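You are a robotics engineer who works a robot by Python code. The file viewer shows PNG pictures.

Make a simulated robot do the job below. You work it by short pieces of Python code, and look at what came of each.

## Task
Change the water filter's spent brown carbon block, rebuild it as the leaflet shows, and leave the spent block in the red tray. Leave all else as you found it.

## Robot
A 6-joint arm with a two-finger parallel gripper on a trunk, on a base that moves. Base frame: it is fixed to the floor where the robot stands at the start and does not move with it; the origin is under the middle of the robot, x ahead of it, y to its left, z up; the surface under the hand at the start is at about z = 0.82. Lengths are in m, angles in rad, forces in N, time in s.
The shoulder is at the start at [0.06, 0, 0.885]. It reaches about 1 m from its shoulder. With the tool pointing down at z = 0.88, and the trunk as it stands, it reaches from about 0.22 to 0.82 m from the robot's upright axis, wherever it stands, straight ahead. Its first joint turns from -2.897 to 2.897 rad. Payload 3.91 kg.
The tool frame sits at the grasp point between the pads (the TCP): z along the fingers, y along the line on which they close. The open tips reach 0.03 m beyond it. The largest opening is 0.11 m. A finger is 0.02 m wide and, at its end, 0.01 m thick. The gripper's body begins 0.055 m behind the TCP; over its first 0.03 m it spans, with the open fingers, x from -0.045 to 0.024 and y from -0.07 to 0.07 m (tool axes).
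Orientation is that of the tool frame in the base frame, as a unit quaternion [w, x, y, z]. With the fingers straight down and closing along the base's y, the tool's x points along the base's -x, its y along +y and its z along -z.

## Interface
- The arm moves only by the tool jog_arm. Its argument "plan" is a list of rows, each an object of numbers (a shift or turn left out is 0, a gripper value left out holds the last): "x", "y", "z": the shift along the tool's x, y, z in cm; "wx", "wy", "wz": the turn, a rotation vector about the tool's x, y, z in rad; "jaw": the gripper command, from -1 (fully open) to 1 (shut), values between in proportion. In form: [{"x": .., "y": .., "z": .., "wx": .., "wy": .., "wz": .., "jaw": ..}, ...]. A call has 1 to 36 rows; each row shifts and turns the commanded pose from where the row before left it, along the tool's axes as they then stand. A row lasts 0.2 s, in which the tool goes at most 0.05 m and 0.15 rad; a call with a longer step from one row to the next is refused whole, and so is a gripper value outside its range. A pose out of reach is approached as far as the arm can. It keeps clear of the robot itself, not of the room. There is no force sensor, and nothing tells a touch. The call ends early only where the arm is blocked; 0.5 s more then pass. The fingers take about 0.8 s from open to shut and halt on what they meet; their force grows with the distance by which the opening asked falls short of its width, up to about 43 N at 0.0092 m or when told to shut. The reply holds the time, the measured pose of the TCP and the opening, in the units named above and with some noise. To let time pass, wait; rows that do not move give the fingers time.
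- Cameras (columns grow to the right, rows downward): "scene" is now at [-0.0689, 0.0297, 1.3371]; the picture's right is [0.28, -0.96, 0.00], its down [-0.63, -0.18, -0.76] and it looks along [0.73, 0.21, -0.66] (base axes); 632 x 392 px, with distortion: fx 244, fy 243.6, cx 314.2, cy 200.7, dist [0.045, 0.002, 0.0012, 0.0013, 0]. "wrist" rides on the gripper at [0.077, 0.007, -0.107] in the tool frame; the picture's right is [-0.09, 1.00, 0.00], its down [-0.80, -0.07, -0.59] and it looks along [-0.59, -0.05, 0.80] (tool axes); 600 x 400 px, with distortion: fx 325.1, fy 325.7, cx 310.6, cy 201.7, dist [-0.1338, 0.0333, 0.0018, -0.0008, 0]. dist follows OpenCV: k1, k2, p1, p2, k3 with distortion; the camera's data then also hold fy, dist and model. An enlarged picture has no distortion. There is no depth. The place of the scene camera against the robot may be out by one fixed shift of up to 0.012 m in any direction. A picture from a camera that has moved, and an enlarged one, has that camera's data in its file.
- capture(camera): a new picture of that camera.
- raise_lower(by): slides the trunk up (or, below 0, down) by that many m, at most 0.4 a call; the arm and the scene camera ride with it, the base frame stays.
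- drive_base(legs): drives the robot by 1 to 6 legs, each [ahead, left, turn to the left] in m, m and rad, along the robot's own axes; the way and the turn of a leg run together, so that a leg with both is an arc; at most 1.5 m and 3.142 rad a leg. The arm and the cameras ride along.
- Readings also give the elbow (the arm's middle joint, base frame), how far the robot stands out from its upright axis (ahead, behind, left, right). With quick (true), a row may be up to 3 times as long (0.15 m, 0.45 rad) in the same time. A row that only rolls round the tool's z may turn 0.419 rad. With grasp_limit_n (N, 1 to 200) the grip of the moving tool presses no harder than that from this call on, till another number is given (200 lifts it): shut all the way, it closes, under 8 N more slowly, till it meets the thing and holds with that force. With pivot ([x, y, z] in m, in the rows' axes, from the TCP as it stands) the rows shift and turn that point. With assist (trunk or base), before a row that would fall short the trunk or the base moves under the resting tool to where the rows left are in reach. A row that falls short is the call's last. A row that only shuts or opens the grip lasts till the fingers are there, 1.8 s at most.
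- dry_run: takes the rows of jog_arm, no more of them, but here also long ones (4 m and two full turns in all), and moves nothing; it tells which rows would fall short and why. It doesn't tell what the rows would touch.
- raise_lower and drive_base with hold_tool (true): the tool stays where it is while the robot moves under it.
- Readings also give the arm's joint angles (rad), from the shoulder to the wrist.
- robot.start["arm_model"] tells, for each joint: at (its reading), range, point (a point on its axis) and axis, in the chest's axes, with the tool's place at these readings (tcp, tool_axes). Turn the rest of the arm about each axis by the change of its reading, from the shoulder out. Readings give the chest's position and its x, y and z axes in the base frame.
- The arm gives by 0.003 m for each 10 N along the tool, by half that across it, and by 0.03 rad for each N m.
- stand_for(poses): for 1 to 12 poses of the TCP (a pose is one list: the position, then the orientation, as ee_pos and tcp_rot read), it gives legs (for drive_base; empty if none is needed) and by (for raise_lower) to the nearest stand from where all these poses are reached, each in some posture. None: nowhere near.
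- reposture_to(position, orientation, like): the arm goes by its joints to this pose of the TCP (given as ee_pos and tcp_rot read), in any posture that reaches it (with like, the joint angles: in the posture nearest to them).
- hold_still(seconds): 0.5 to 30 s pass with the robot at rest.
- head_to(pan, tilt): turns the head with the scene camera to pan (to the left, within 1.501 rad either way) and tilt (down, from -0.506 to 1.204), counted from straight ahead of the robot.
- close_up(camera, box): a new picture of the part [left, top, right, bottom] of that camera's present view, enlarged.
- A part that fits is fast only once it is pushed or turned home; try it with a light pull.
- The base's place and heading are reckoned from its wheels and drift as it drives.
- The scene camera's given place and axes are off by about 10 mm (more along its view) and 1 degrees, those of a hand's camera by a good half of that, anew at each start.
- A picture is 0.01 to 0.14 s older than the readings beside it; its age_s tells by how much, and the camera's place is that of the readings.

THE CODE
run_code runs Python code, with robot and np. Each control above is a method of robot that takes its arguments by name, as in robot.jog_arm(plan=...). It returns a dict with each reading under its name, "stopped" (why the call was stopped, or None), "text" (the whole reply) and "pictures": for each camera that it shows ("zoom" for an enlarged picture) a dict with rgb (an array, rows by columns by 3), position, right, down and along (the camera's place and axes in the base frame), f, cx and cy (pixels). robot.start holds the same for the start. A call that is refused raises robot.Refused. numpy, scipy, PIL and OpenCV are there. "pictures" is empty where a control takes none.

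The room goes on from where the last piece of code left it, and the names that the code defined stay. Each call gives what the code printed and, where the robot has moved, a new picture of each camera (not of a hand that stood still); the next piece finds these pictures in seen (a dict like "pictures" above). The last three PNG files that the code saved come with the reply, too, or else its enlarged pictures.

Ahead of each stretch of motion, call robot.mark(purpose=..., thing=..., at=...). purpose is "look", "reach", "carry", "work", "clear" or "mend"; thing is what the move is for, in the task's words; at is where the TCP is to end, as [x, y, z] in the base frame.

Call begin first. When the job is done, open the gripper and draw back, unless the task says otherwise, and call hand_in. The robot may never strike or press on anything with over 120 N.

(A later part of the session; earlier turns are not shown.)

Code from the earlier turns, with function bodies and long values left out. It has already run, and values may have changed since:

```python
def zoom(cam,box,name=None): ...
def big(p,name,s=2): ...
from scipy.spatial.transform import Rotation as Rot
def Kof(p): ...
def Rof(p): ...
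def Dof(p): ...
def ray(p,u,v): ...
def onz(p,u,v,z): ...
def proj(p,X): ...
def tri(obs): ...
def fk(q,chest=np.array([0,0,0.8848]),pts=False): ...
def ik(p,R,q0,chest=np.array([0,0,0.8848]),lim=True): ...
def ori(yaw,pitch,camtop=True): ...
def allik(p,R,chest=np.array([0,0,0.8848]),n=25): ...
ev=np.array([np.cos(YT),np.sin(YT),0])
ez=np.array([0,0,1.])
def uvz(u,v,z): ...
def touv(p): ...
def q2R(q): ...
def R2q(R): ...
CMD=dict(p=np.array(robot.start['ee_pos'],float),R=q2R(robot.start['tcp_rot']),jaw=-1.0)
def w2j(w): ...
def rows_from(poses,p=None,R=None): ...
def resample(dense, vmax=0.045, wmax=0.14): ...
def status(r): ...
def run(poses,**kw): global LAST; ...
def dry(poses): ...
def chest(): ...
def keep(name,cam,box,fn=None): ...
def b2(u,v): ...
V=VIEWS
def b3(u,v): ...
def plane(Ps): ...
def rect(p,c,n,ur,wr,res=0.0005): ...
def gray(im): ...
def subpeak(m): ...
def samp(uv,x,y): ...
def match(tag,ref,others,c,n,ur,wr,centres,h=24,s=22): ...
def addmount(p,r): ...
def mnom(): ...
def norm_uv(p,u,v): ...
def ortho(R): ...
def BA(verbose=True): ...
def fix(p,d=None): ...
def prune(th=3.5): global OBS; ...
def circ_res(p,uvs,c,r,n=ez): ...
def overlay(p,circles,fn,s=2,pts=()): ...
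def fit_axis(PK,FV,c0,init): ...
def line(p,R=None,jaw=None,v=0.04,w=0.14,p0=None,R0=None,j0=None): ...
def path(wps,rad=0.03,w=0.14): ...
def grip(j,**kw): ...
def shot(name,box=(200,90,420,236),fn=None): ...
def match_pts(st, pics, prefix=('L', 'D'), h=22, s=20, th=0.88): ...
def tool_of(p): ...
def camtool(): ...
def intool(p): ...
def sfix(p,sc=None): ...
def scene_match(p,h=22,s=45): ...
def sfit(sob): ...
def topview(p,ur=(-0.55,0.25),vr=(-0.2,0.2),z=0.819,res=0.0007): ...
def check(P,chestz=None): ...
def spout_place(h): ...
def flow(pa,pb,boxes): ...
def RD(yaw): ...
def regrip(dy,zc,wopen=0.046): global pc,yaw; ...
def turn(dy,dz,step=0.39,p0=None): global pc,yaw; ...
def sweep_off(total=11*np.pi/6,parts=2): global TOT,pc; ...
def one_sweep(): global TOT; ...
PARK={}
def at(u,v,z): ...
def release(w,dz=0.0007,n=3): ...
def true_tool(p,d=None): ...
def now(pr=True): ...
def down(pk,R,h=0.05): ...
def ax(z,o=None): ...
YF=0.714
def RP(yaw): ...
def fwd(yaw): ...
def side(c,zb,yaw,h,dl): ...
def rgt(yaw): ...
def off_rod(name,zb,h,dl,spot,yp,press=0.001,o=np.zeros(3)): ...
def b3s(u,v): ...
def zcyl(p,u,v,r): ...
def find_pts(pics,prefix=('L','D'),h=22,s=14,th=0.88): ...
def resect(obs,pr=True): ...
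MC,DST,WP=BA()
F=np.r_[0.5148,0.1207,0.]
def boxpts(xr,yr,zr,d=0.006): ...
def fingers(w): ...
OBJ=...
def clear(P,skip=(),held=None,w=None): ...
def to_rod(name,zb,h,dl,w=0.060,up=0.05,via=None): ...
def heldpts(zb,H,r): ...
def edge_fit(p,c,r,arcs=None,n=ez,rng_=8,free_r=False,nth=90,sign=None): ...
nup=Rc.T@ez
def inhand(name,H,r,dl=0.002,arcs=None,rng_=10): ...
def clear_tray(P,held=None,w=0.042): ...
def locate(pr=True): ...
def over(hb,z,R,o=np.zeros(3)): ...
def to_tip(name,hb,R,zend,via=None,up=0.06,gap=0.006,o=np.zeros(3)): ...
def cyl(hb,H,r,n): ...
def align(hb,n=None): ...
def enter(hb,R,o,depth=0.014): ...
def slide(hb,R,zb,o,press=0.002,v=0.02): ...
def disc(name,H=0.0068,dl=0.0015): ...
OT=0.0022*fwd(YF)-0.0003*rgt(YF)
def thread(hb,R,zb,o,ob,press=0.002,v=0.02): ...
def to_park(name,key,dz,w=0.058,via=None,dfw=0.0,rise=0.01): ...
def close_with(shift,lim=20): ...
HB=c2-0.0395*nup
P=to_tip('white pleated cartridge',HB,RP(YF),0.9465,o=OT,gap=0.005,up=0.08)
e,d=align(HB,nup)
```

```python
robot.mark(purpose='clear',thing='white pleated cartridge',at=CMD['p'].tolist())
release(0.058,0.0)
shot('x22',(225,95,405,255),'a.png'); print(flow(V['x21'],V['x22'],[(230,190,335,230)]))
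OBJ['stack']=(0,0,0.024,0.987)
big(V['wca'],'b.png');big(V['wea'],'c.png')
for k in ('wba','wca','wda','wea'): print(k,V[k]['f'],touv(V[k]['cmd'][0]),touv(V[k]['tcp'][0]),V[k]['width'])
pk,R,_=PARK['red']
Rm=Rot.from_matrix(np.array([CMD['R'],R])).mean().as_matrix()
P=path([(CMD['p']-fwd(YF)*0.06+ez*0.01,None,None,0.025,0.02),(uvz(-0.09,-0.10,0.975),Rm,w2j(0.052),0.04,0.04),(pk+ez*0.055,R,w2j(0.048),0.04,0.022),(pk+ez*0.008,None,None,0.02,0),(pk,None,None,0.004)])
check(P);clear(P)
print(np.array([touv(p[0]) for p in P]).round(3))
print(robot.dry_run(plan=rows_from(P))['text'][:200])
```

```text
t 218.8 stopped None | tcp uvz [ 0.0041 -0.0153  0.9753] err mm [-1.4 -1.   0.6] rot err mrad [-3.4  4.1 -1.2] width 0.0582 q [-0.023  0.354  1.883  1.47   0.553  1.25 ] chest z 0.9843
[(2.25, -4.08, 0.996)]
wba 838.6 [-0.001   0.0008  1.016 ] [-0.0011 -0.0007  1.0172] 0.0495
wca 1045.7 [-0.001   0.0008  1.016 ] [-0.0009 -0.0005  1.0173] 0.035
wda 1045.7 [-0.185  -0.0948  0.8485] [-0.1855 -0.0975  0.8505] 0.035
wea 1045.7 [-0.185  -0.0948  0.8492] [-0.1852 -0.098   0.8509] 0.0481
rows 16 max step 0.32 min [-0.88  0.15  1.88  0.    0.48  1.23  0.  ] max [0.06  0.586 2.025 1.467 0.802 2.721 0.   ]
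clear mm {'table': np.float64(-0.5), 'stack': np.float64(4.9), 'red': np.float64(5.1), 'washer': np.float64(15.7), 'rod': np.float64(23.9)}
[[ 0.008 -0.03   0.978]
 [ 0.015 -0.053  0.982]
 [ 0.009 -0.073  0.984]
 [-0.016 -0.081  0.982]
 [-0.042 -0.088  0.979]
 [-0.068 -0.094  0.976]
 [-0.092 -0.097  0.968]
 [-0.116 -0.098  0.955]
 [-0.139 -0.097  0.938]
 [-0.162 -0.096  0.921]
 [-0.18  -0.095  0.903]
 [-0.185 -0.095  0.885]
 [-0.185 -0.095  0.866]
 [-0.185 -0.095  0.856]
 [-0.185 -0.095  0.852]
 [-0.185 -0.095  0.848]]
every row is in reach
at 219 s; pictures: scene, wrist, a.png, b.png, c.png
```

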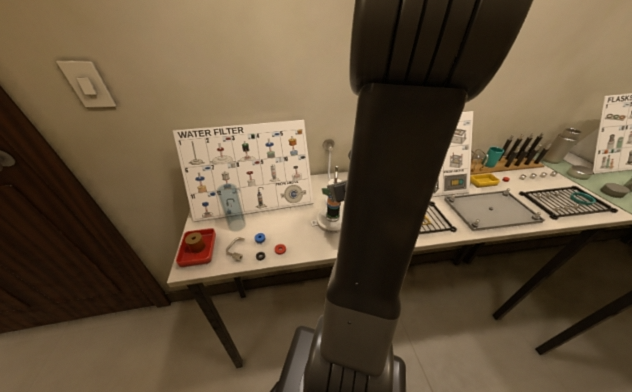

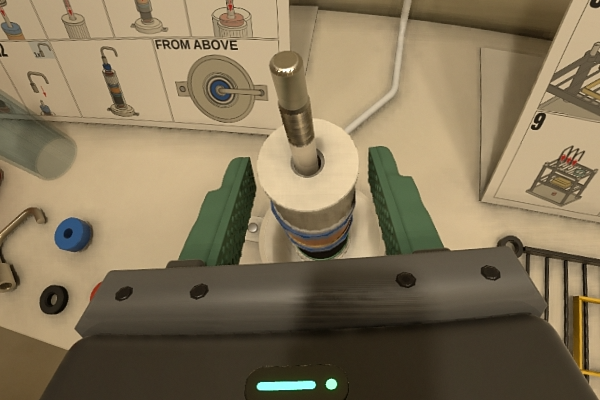

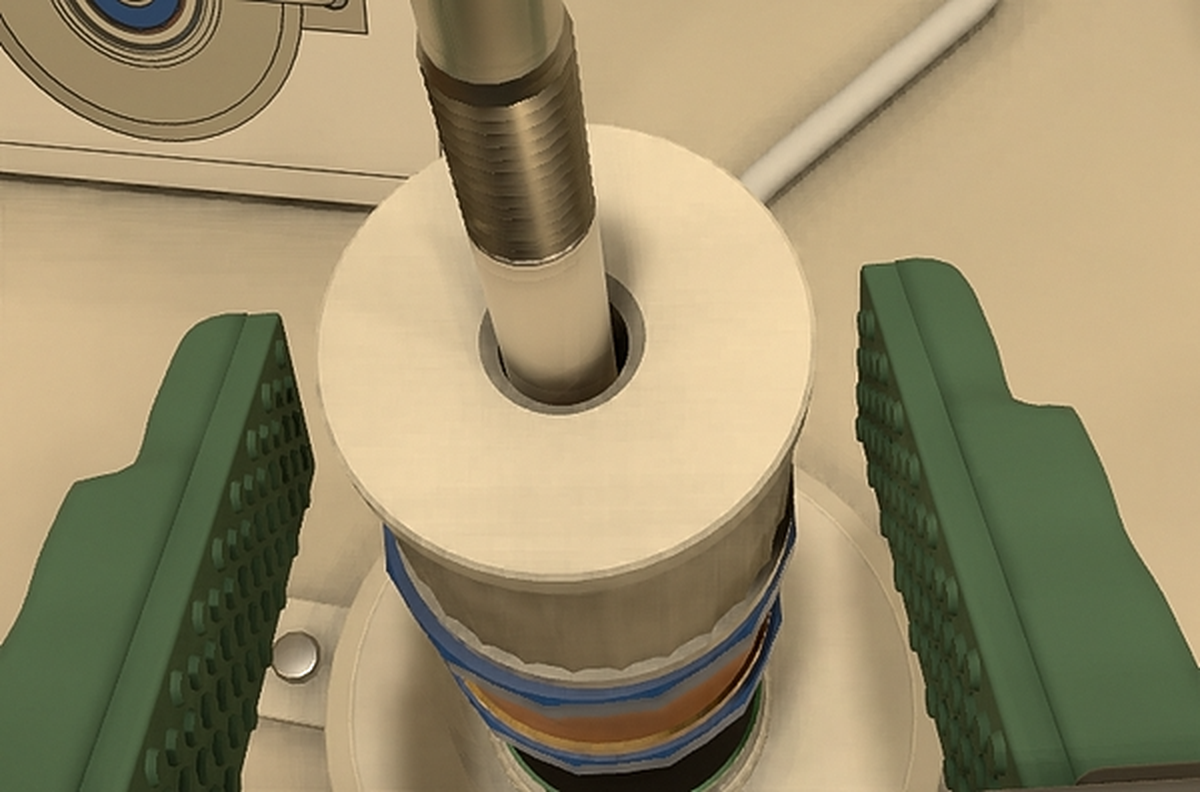

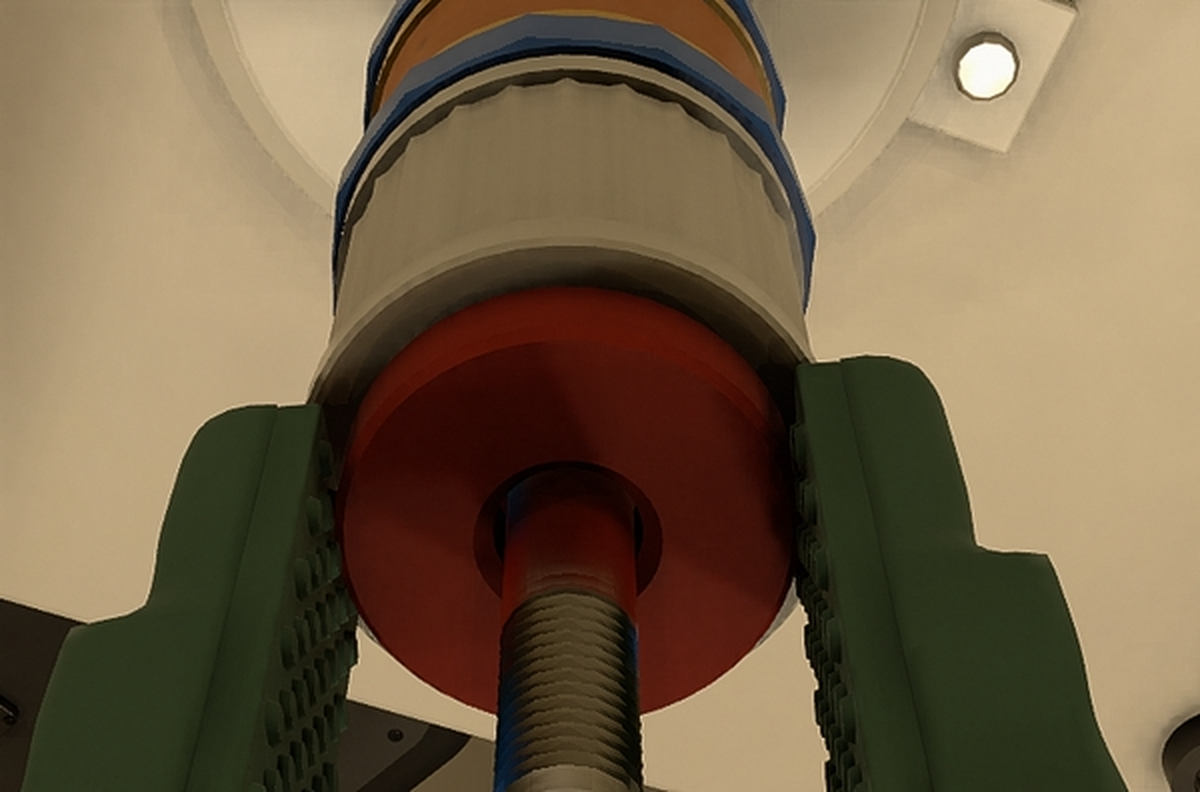

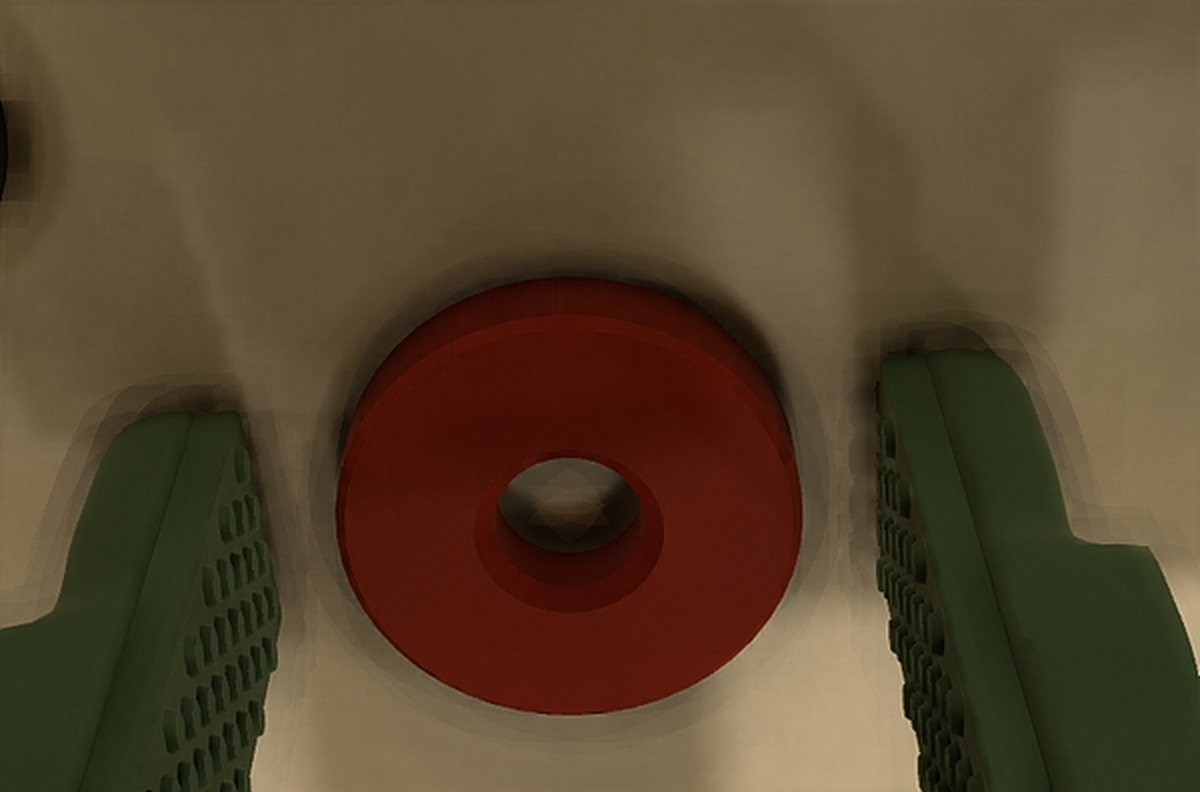

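```python
pk=PARK['red'][0]+ez*0.0012
robot.mark(purpose='reach',thing='red ring',at=pk.tolist())
P=path([(CMD['p']-fwd(YF)*0.06+ez*0.01,None,None,0.025,0.02),(uvz(-0.09,-0.10,0.975),Rm,w2j(0.052),0.04,0.04),(pk+ez*0.055,R,w2j(0.048),0.04,0.022),(pk+ez*0.008,None,None,0.02,0),(pk,None,None,0.004)])
run(P)
shot('x23',(225,95,405,215),'a.png')
print(flow(V['wea'],V['x23'],[(230,210,340,310)]),flow(V['wca'],V['x23'],[(170,140,260,260)]))
tz=np.array([0,0,-1.])
def flat(name,z,r,arcs=None,rng_=10,c0=None):
    c,r2,e,n=edge_fit(intool(V[name]),np.array([0,0,z]) if c0 is None else np.r_[c0[:2],z],r,arcs,tz,rng_,True)
    print(name,'tool x %.1f y %.1f z %.1f r %.2f'%(*(c*1000),r2*1000),'res %.2f'%e,n);return c,r2
for k in ('wda','wea','x23'): flat(k,0.024,0.018,[(185,355)])
```

```text
t 223.0 stopped None | tcp uvz [-0.1864 -0.0965  0.8499] err mm [-2.2  0.5  0.2] rot err mrad [-3.6  4.8 -1.4] width 0.0482 q [-0.88   0.578  1.909  0.002  0.66   2.719] chest z 0.9852
[(2.27, -1.83, 0.995)] [(3.64, -4.48, 0.848)]
wda tool x -0.6 y -0.1 z 24.0 r 18.00 res 0.12 43
wea tool x 0.3 y 0.1 z 24.0 r 17.95 res 0.08 43
x23 tool x 0.6 y 0.4 z 24.0 r 17.93 res 0.08 43
at 223 s; pictures: scene, wrist, a.png
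```

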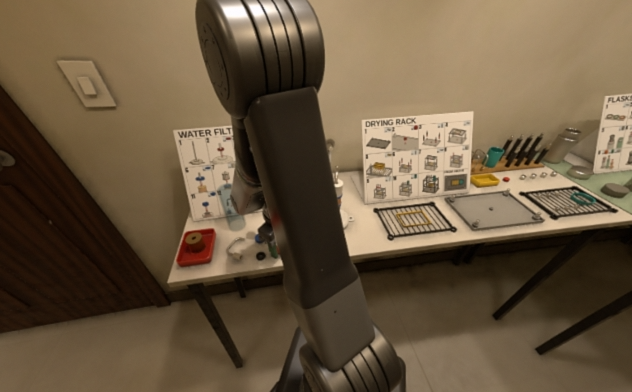

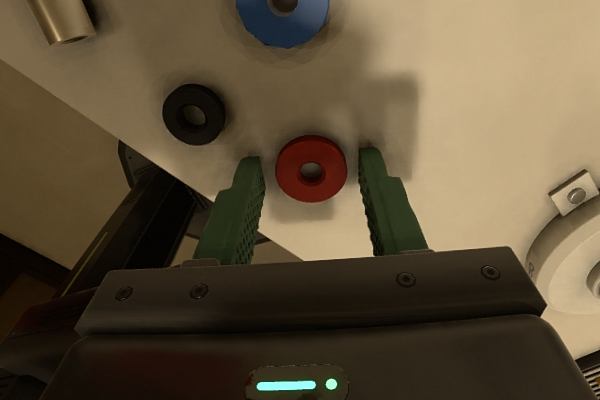

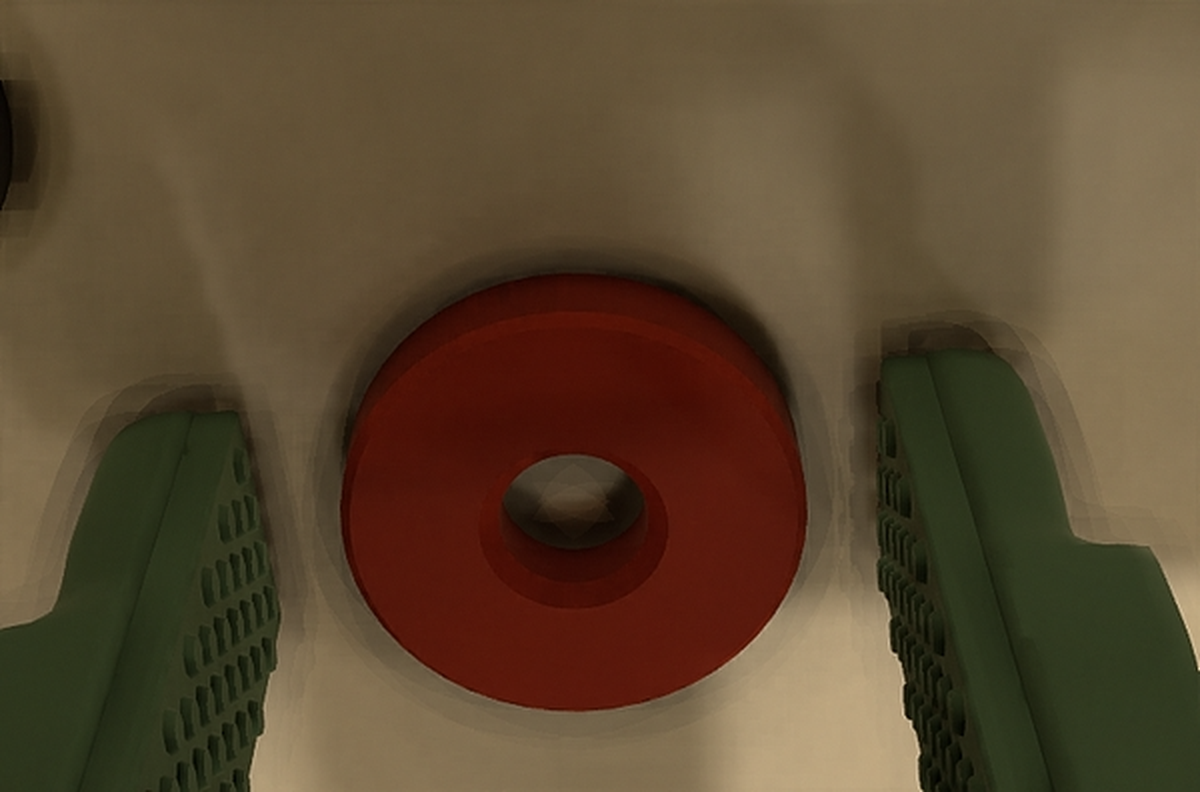

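```python
grip(1.0,grasp_limit_n=20)
shot('x24',(225,95,405,215),'a.png')
c,r=flat('x24',0.024,0.018,[(185,355)])
HB=np.array([c[0],c[1],0.031]);OBJ.pop('red',None)
OD=ax(0)-F; OD[2]=0; print(OD,F)
R=RD(0.9)
def to_tip_top(name,hb,R,zend,o,gap=0.005,up=0.06,f=0.3,dz=-0.02,over_h=0.03):
    robot.mark(purpose='carry',thing=name+': thread it on the rod',at=over(hb,zend,R).tolist())
    t=over(hb,1.0455+over_h,R,o);p0=CMD['p'];mid=p0*(1-f)+t*f;mid[2]=t[2]+dz
    Rm=Rot.from_matrix(np.array([CMD['R'],R])).mean().as_matrix()
    return path([(p0+ez*up,None,None,0.03,0.03),(mid,Rm,None,0.047,0.05),(t,R,None,0.04,0.015),(over(hb,1.0455+gap,R,o),None,None,0.012)])
P=to_tip_top('red ring',HB,R,0.986,OD,f=0.4)
check(P);clear(P,held=cyl(HB,0.008,0.018,tz),w=0.035)
print(np.array([touv(p[0]) for p in P]).round(3))
print(robot.dry_run(plan=rows_from(P))['text'][:200])
```

```text
t 224.5 stopped None | tcp uvz [-0.1863 -0.0966  0.8497] err mm [-2.2  0.3  0. ] rot err mrad [-4.4 -0.8 -3. ] width 0.0349 q [-0.881  0.576  1.913 -0.005  0.654  2.728] chest z 0.9852
x24 tool x 0.8 y -0.1 z 24.0 r 17.95 res 0.14 43
[0.0001 0.0012 0.    ] [0.5148 0.1207 0.    ]
rows 13 max step 0.12 min [-0.88  0.26  1.32 -0.    0.7   2.64  0.  ] max [-0.396  0.542  1.9    0.     1.442  2.717  0.   ]
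clear mm {'table': np.float64(8.3), 'rod': np.float64(12.7), 'washer': np.float64(19.7)}
[[-0.185 -0.095  0.867]
 [-0.184 -0.094  0.894]
 [-0.179 -0.091  0.923]
 [-0.164 -0.084  0.96 ]
 [-0.147 -0.075  1.   ]
 [-0.13  -0.067  1.04 ]
 [-0.108 -0.055  1.075]
 [-0.078 -0.04   1.092]
 [-0.045 -0.023  1.098]
 [-0.019 -0.009  1.103]
 [-0.004 -0.002  1.103]
 [-0.001 -0.     1.092]
 [-0.001 -0.     1.082]]
every row is in reach
at 225 s; pictures: scene, wrist, a.png
```

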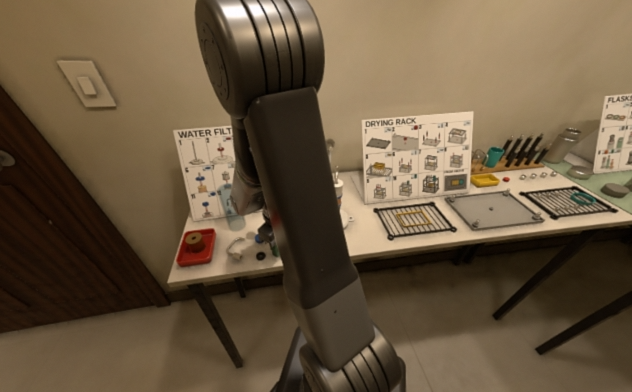

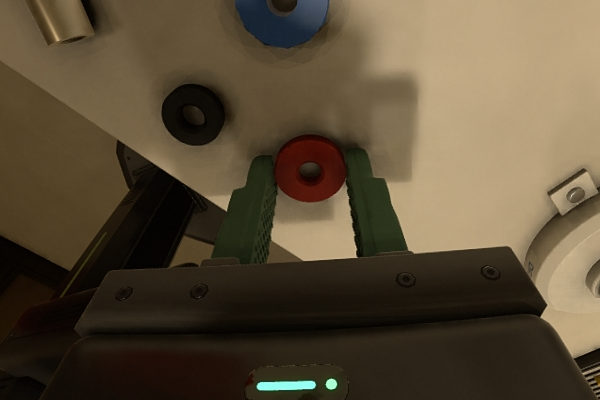

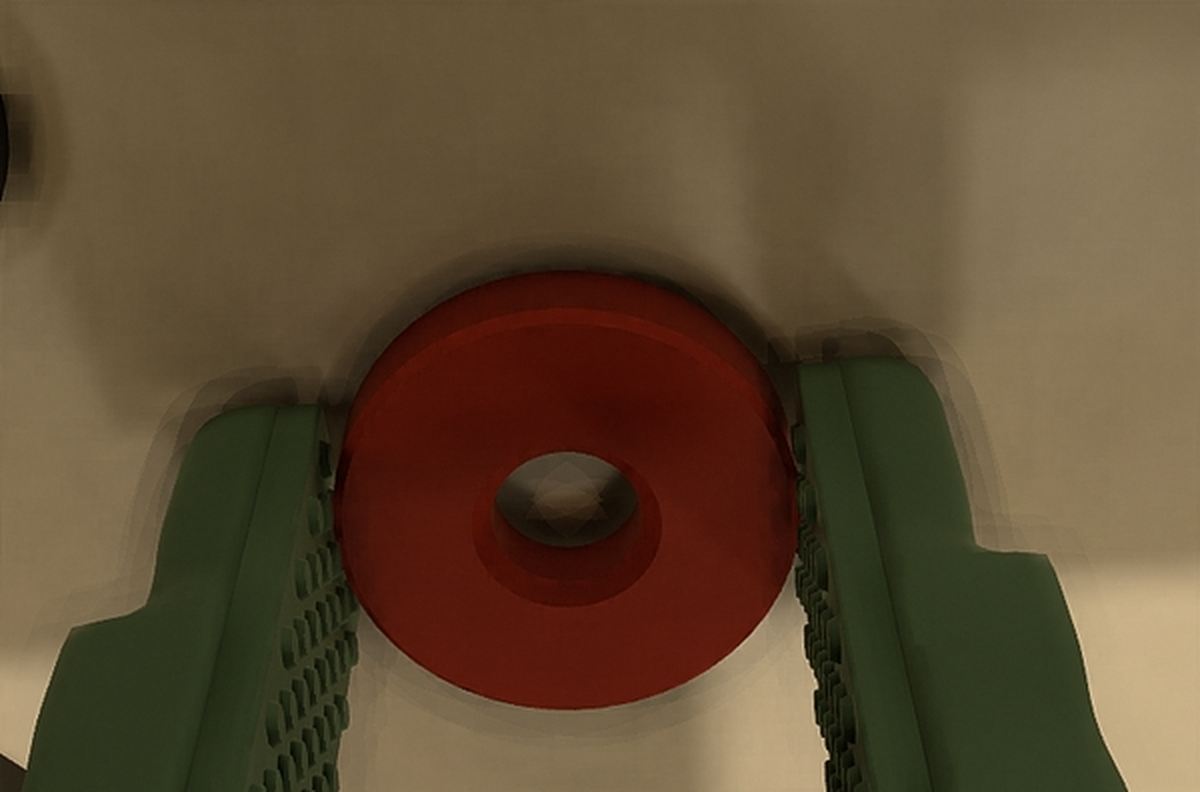

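```python
run(P)
p=shot('x25',(225,95,405,215))
pt,Rt,_=now()
flat('x25',0.024,0.018,[(185,355)])
overlay(p,[(WP['tip'],0.0045),(uvz(0,0,1.03),0.005),(uvz(0,0,0.986),0.022)],'a.png',pts=[WP['tip']])
big(V['x25'],'b.png')
print(touv(WP['tip']), touv(pt+Rt@HB))
```

```text
t 227.6 stopped None | tcp uvz [-0.0009 -0.      1.0828] err mm [-0.1  0.3  1.3] rot err mrad [ 1.8  0.9 -2.2] width 0.0349 q [-0.398  0.393  1.354  0.002  1.395  2.641] chest z 0.9852
true uvz [ 0.0005 -0.0011  1.0814] err mm (u,v,z) [ 1.1 -1.  -0.1] tilt mrad [-1.1  3.2 -0.3]
x25 tool x 0.9 y -0.1 z 24.0 r 18.00 res 0.18 43
[ 0.0001 -0.0003  1.0451] [ 0.0001 -0.0006  1.0504]
at 228 s; pictures: scene, wrist, a.png, b.png
```

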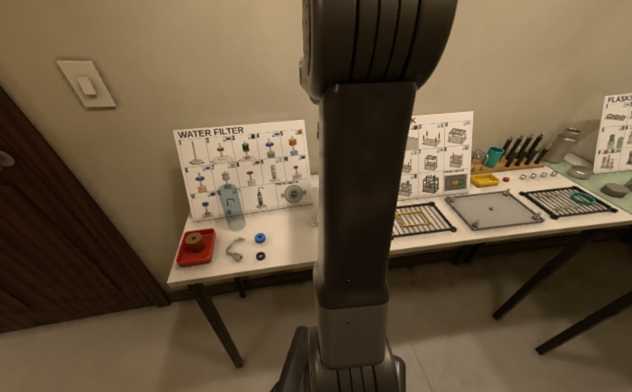

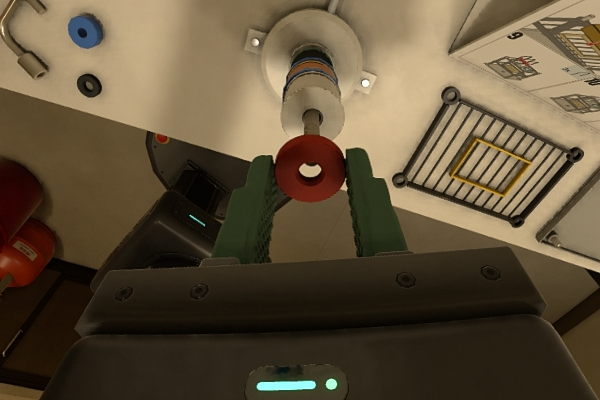

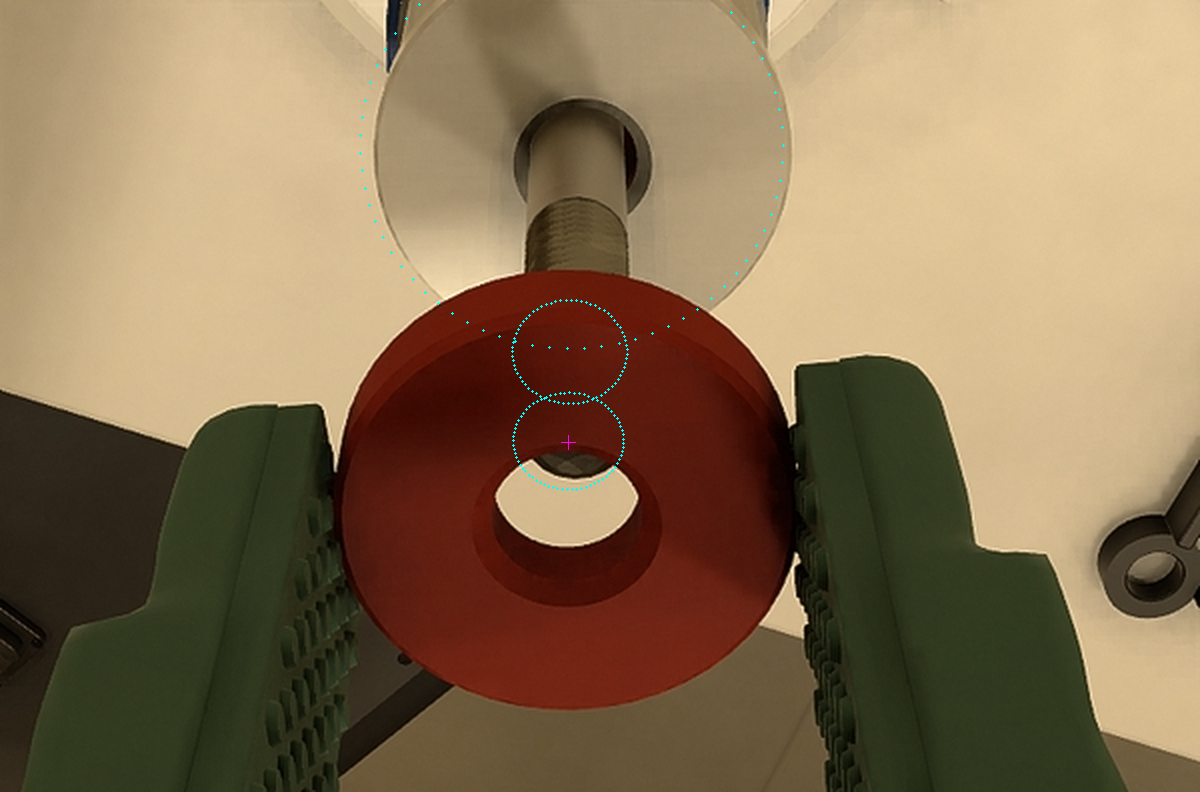

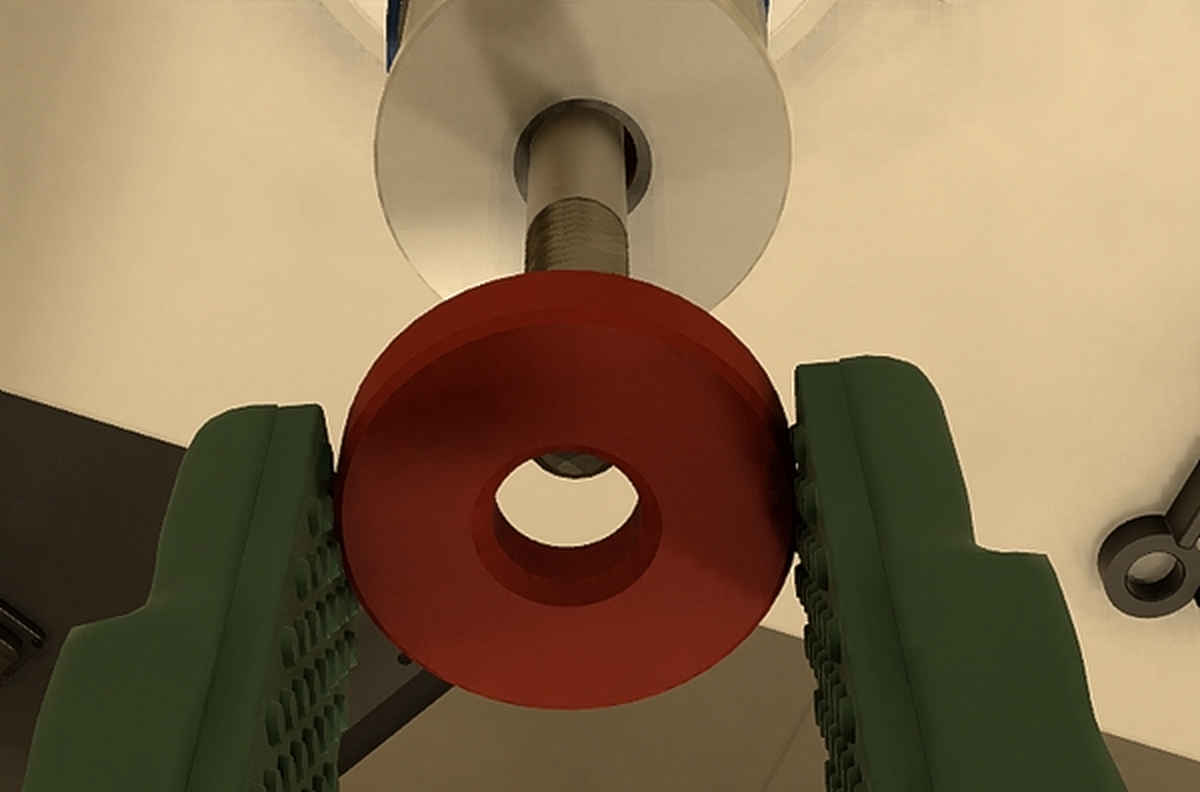

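```python
o=OD+R@np.array([0.0005,0.0005,0])
thread(HB,R,0.986,o,o+0.0005*ev,press=0.002)
shot('x26',(225,95,405,215),'a.png'); flat('x26',0.024,0.018,[(185,245),(295,355)])
print(flow(V['wca'],V['x26'],[(200,40,360,110),(470,10,520,60)]))
```

```text
t 229.5 stopped None | tcp uvz [-0.0004 -0.0008  1.0182] err mm [-1.8 -0.8  3.2] rot err mrad [ 1.8  0.9 -2.2] width 0.0349 q [-0.398  0.452  1.466  0.002  1.223  2.639] chest z 0.9842
true uvz [0.0004 0.0005 1.0173] err mm (u,v,z) [ 0.7 -0.6  2.3] tilt mrad [ 1.6  1.  -0.5]
bottom at [-0.0001  0.0012  0.9863]
x26 tool x -0.4 y -0.2 z 24.0 r 17.76 res 0.21 32
[(3.81, -4.77, 0.985), (-0.05, -4.27, 0.992)]
at 230 s; pictures: scene, wrist, a.png
```

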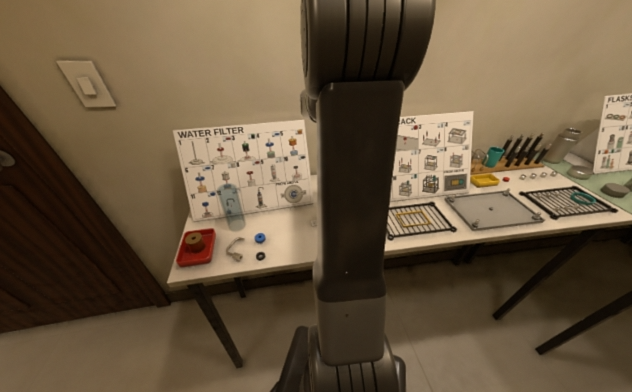

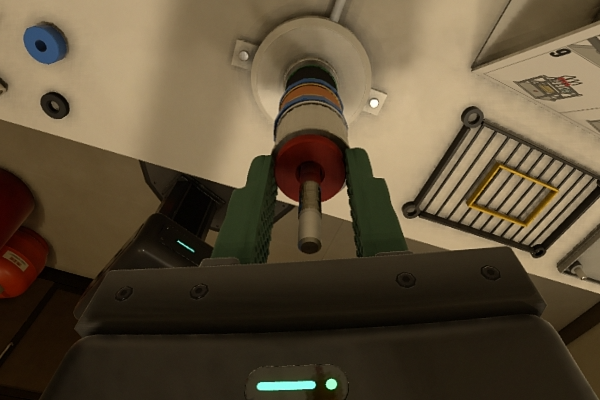

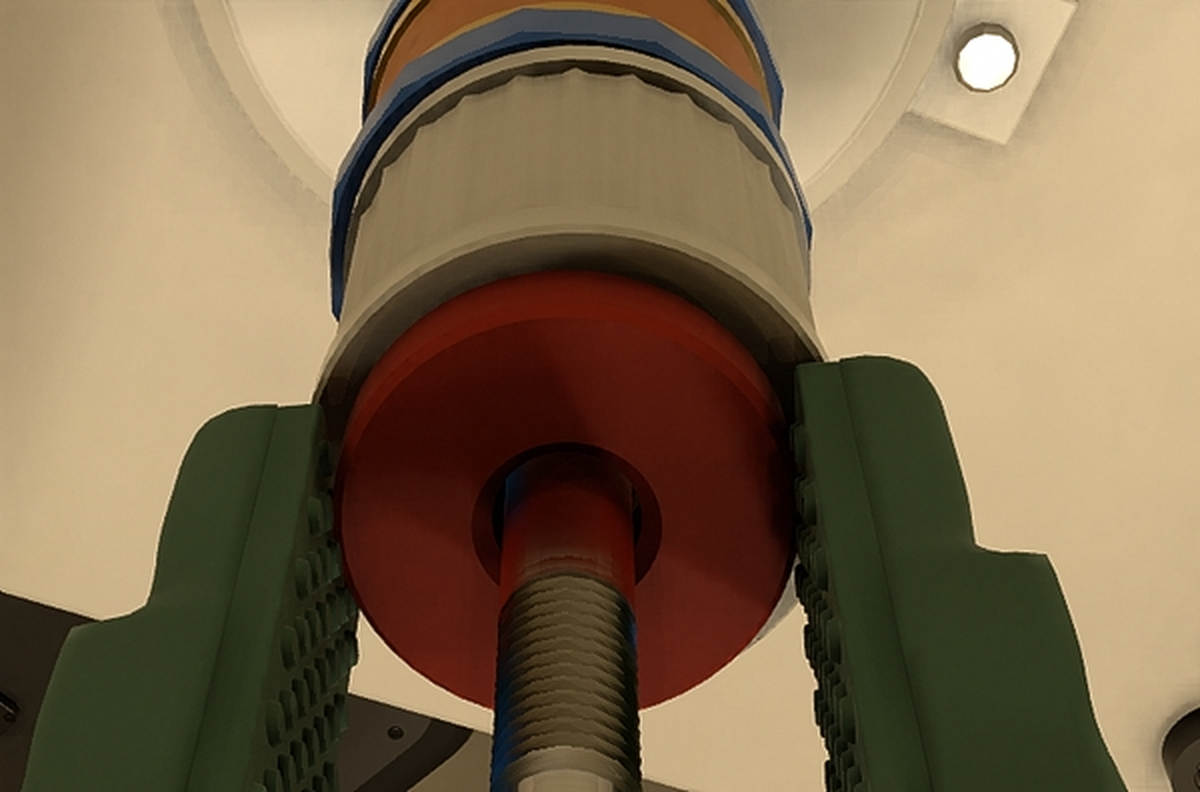

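```python
robot.mark(purpose='clear',thing='red ring',at=(CMD['p']+ez*0.002).tolist())
release(0.050,0.002)
OBJ['stack']=(0,0,0.024,0.987);OBJ['red2']=(0,0,0.018,0.994)
for k in ('wWa','wXa','wYa','wZa','waa'): print(k,V[k]['f'],touv(V[k]['cmd'][0]),touv(V[k]['tcp'][0]),V[k]['width'])
big(V['wXa'],'a.png');big(V['wZa'],'b.png');big(V['waa'],'c.png')
pk,R,_=PARK['housing'];print(touv(pk))
pk=pk+ez*0.001
P=path([(CMD['p']+ez*0.085,None,None,0.035,0.025),(pk+ez*0.075,R,w2j(0.078),0.047,0.035),(pk+ez*0.012,None,None,0.02,0),(pk,None,None,0.006)])
check(P);clear(P)
print(np.array([touv(p[0]) for p in P]).round(3))
print(robot.dry_run(plan=rows_from(P))['text'][:200])
```

```text
t 230.2 stopped None | tcp uvz [-0.0007 -0.0008  1.0184] err mm [-1.9 -0.5  1.4] rot err mrad [ 1.8  0.9 -2.2] width 0.0498 q [-0.398  0.452  1.466  0.002  1.223  2.641] chest z 0.9841
wWa 733.0 [-0.      0.0002  0.999 ] [ 0.0015 -0.0014  1.0004] 0.0776
wXa 466.0 [-0.001   0.0008  0.999 ] [0.0001 0.0005 1.0003] 0.0575
wYa 466.0 [-0.001   0.0008  1.017 ] [-0.0002 -0.0005  1.018 ] 0.0575
wZa 466.0 [-0.325   0.0352  0.9762] [-0.3241  0.0338  0.9782] 0.0575
waa 466.0 [-0.325   0.0352  0.9769] [-0.3239  0.0336  0.9784] 0.0764
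[-0.325   0.0352  0.9762]
rows 16 max step 0.09 min [-1.01  0.38  1.18 -0.    1.22  2.45  0.  ] max [-0.398  0.662  1.437  0.     1.43   2.648  0.   ]
clear mm {'red2': np.float64(7.1), 'stack': np.float64(8.9), 'housing': np.float64(9.2), 'rod': np.float64(17.5)}
[[-0.     0.001  1.035]
 [-0.     0.001  1.065]
 [-0.009  0.002  1.096]
 [-0.049  0.006  1.094]
 [-0.094  0.011  1.088]
 [-0.139  0.016  1.081]
 [-0.183  0.02   1.074]
 [-0.228  0.025  1.067]
 [-0.272  0.03   1.06 ]
 [-0.305  0.033  1.053]
 [-0.321  0.035  1.039]
 [-0.325  0.035  1.02 ]
 [-0.325  0.035  1.001]
 [-0.325  0.035  0.989]
 [-0.325  0.035  0.983]
 [-0.325  0.035  0.977]]
every row is in reach
at 230 s; pictures: scene, wrist, a.png, b.png, c.png
```

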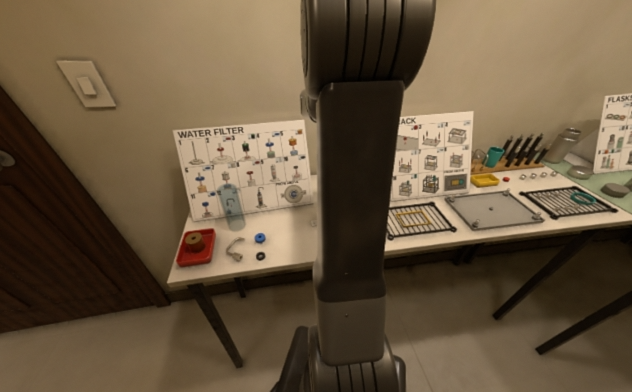

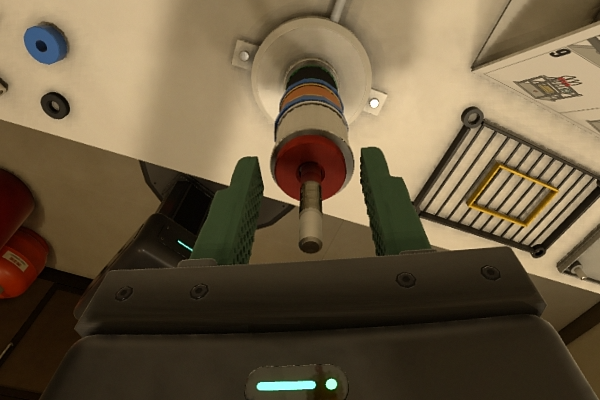

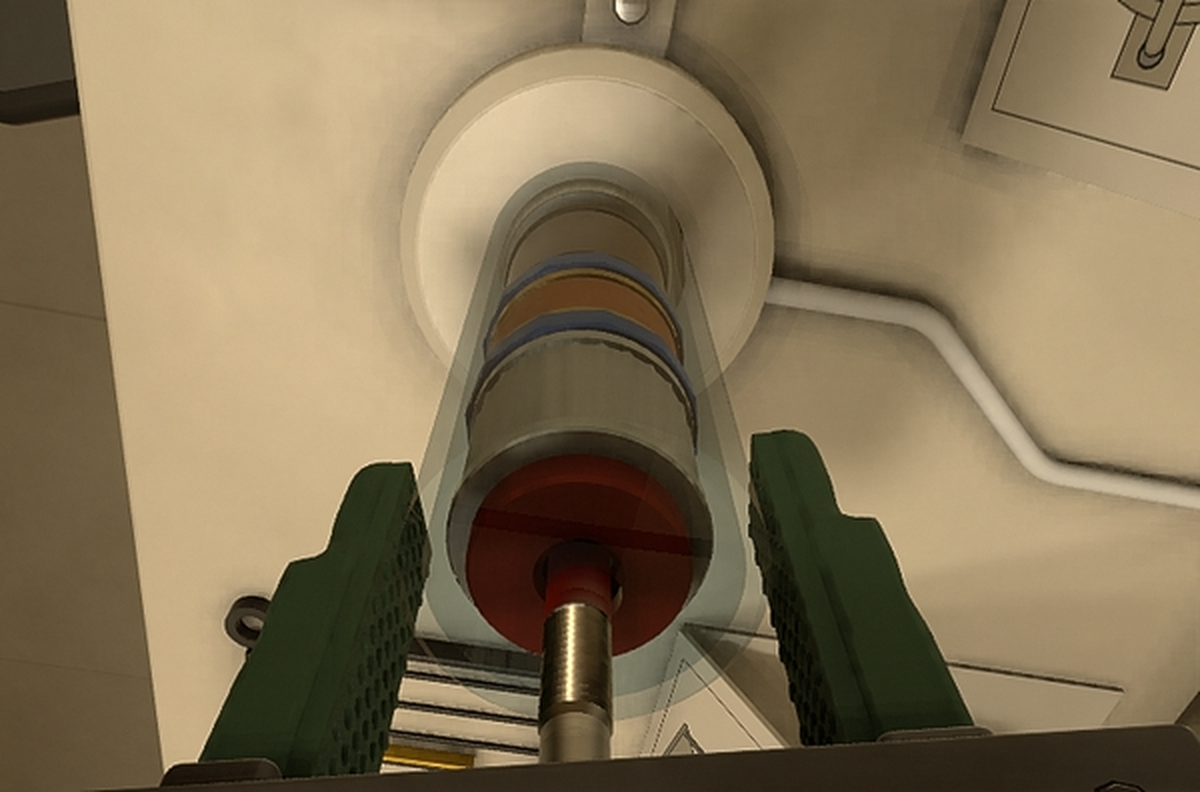

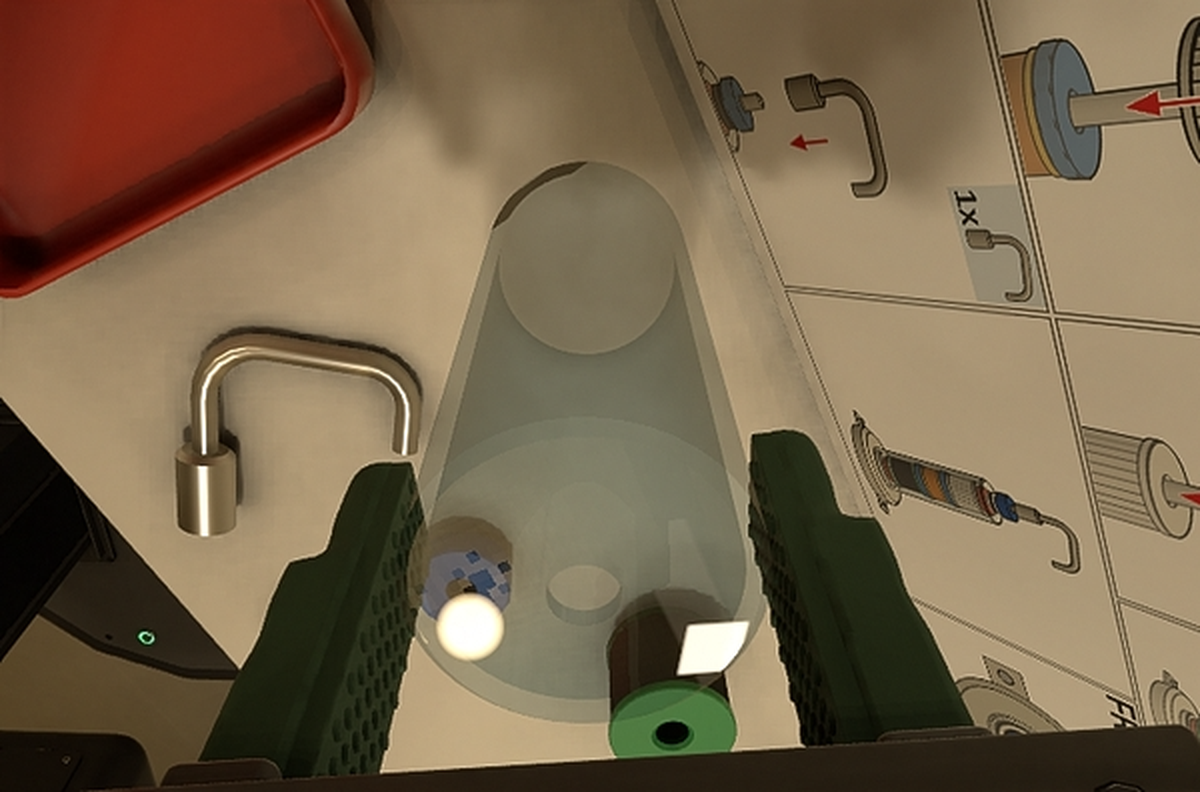

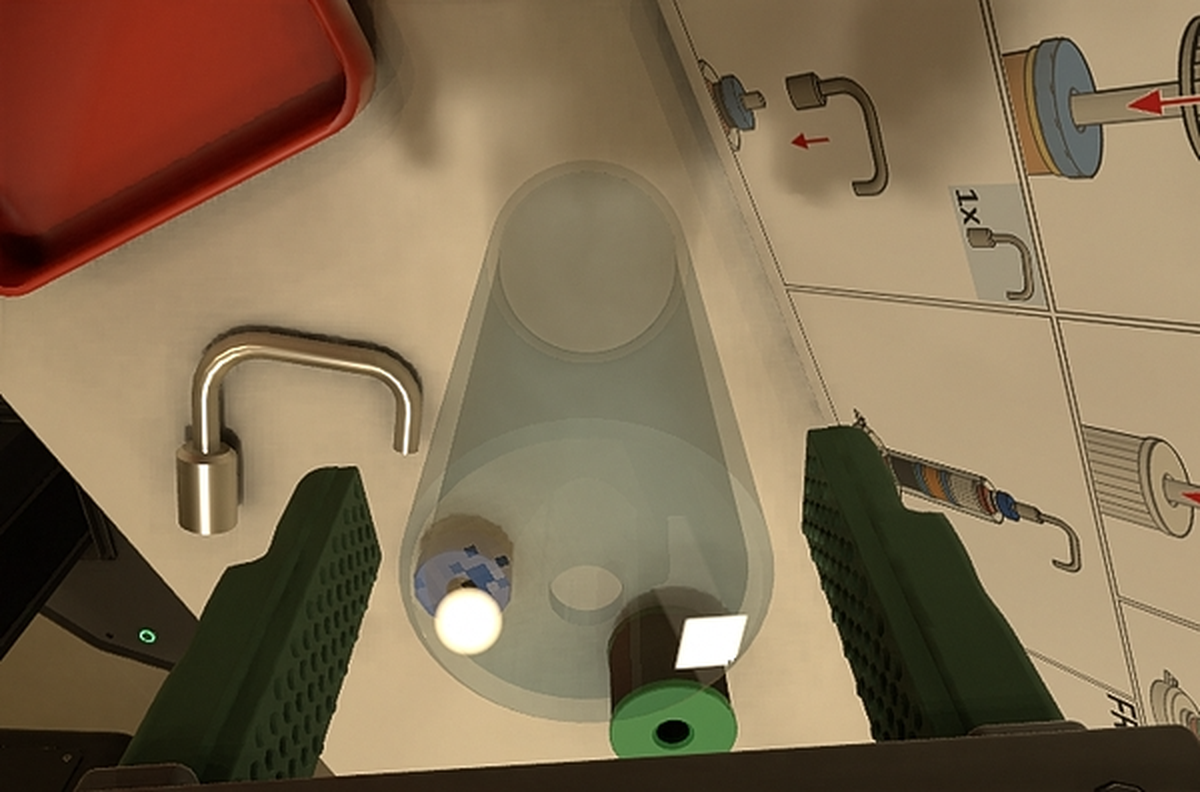

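```python
robot.mark(purpose='reach',thing='clear housing',at=pk.tolist())
run(P)
shot('x27',(190,10,440,270),'a.png')
print(flow(V['waa'],V['x27'],[(265,272,320,315),(80,160,215,275),(380,25,460,105)]))
s=zoom('scene',[295,160,375,240]);big(s,'b.png')
for k in ('wZa','waa','x27'): flat(k,0.0,0.029,[(215,290)],rng_=5);flat(k,0.159,0.0255,[(200,340)],rng_=5)
```

```text
t 233.8 stopped None | tcp uvz [-0.3256  0.0329  0.9787] err mm [-2.4 -0.5  1.5] rot err mrad [-2.8 -0.2 -3.2] width 0.078 q [-1.012  0.656  1.267  0.     1.216  2.459] chest z 0.9834
[(1.31, 1.8, 0.531), (1.17, 1.96, 0.923), (-0.13, 0.78, 0.996)]
wZa tool x 1.4 y -0.1 z 0.0 r 28.23 res 0.08 17
wZa tool x -0.5 y -0.1 z 159.0 r 25.44 res 0.16 36
waa tool x 1.3 y 0.2 z 0.0 r 27.98 res 0.19 17
waa tool x 0.0 y 0.2 z 159.0 r 25.40 res 0.10 36
x27 tool x 0.7 y 0.5 z 0.0 r 27.99 res 0.08 17
x27 tool x -0.7 y 0.4 z 159.0 r 25.47 res 0.05 36
at 234 s; pictures: scene, wrist, a.png, b.png
```

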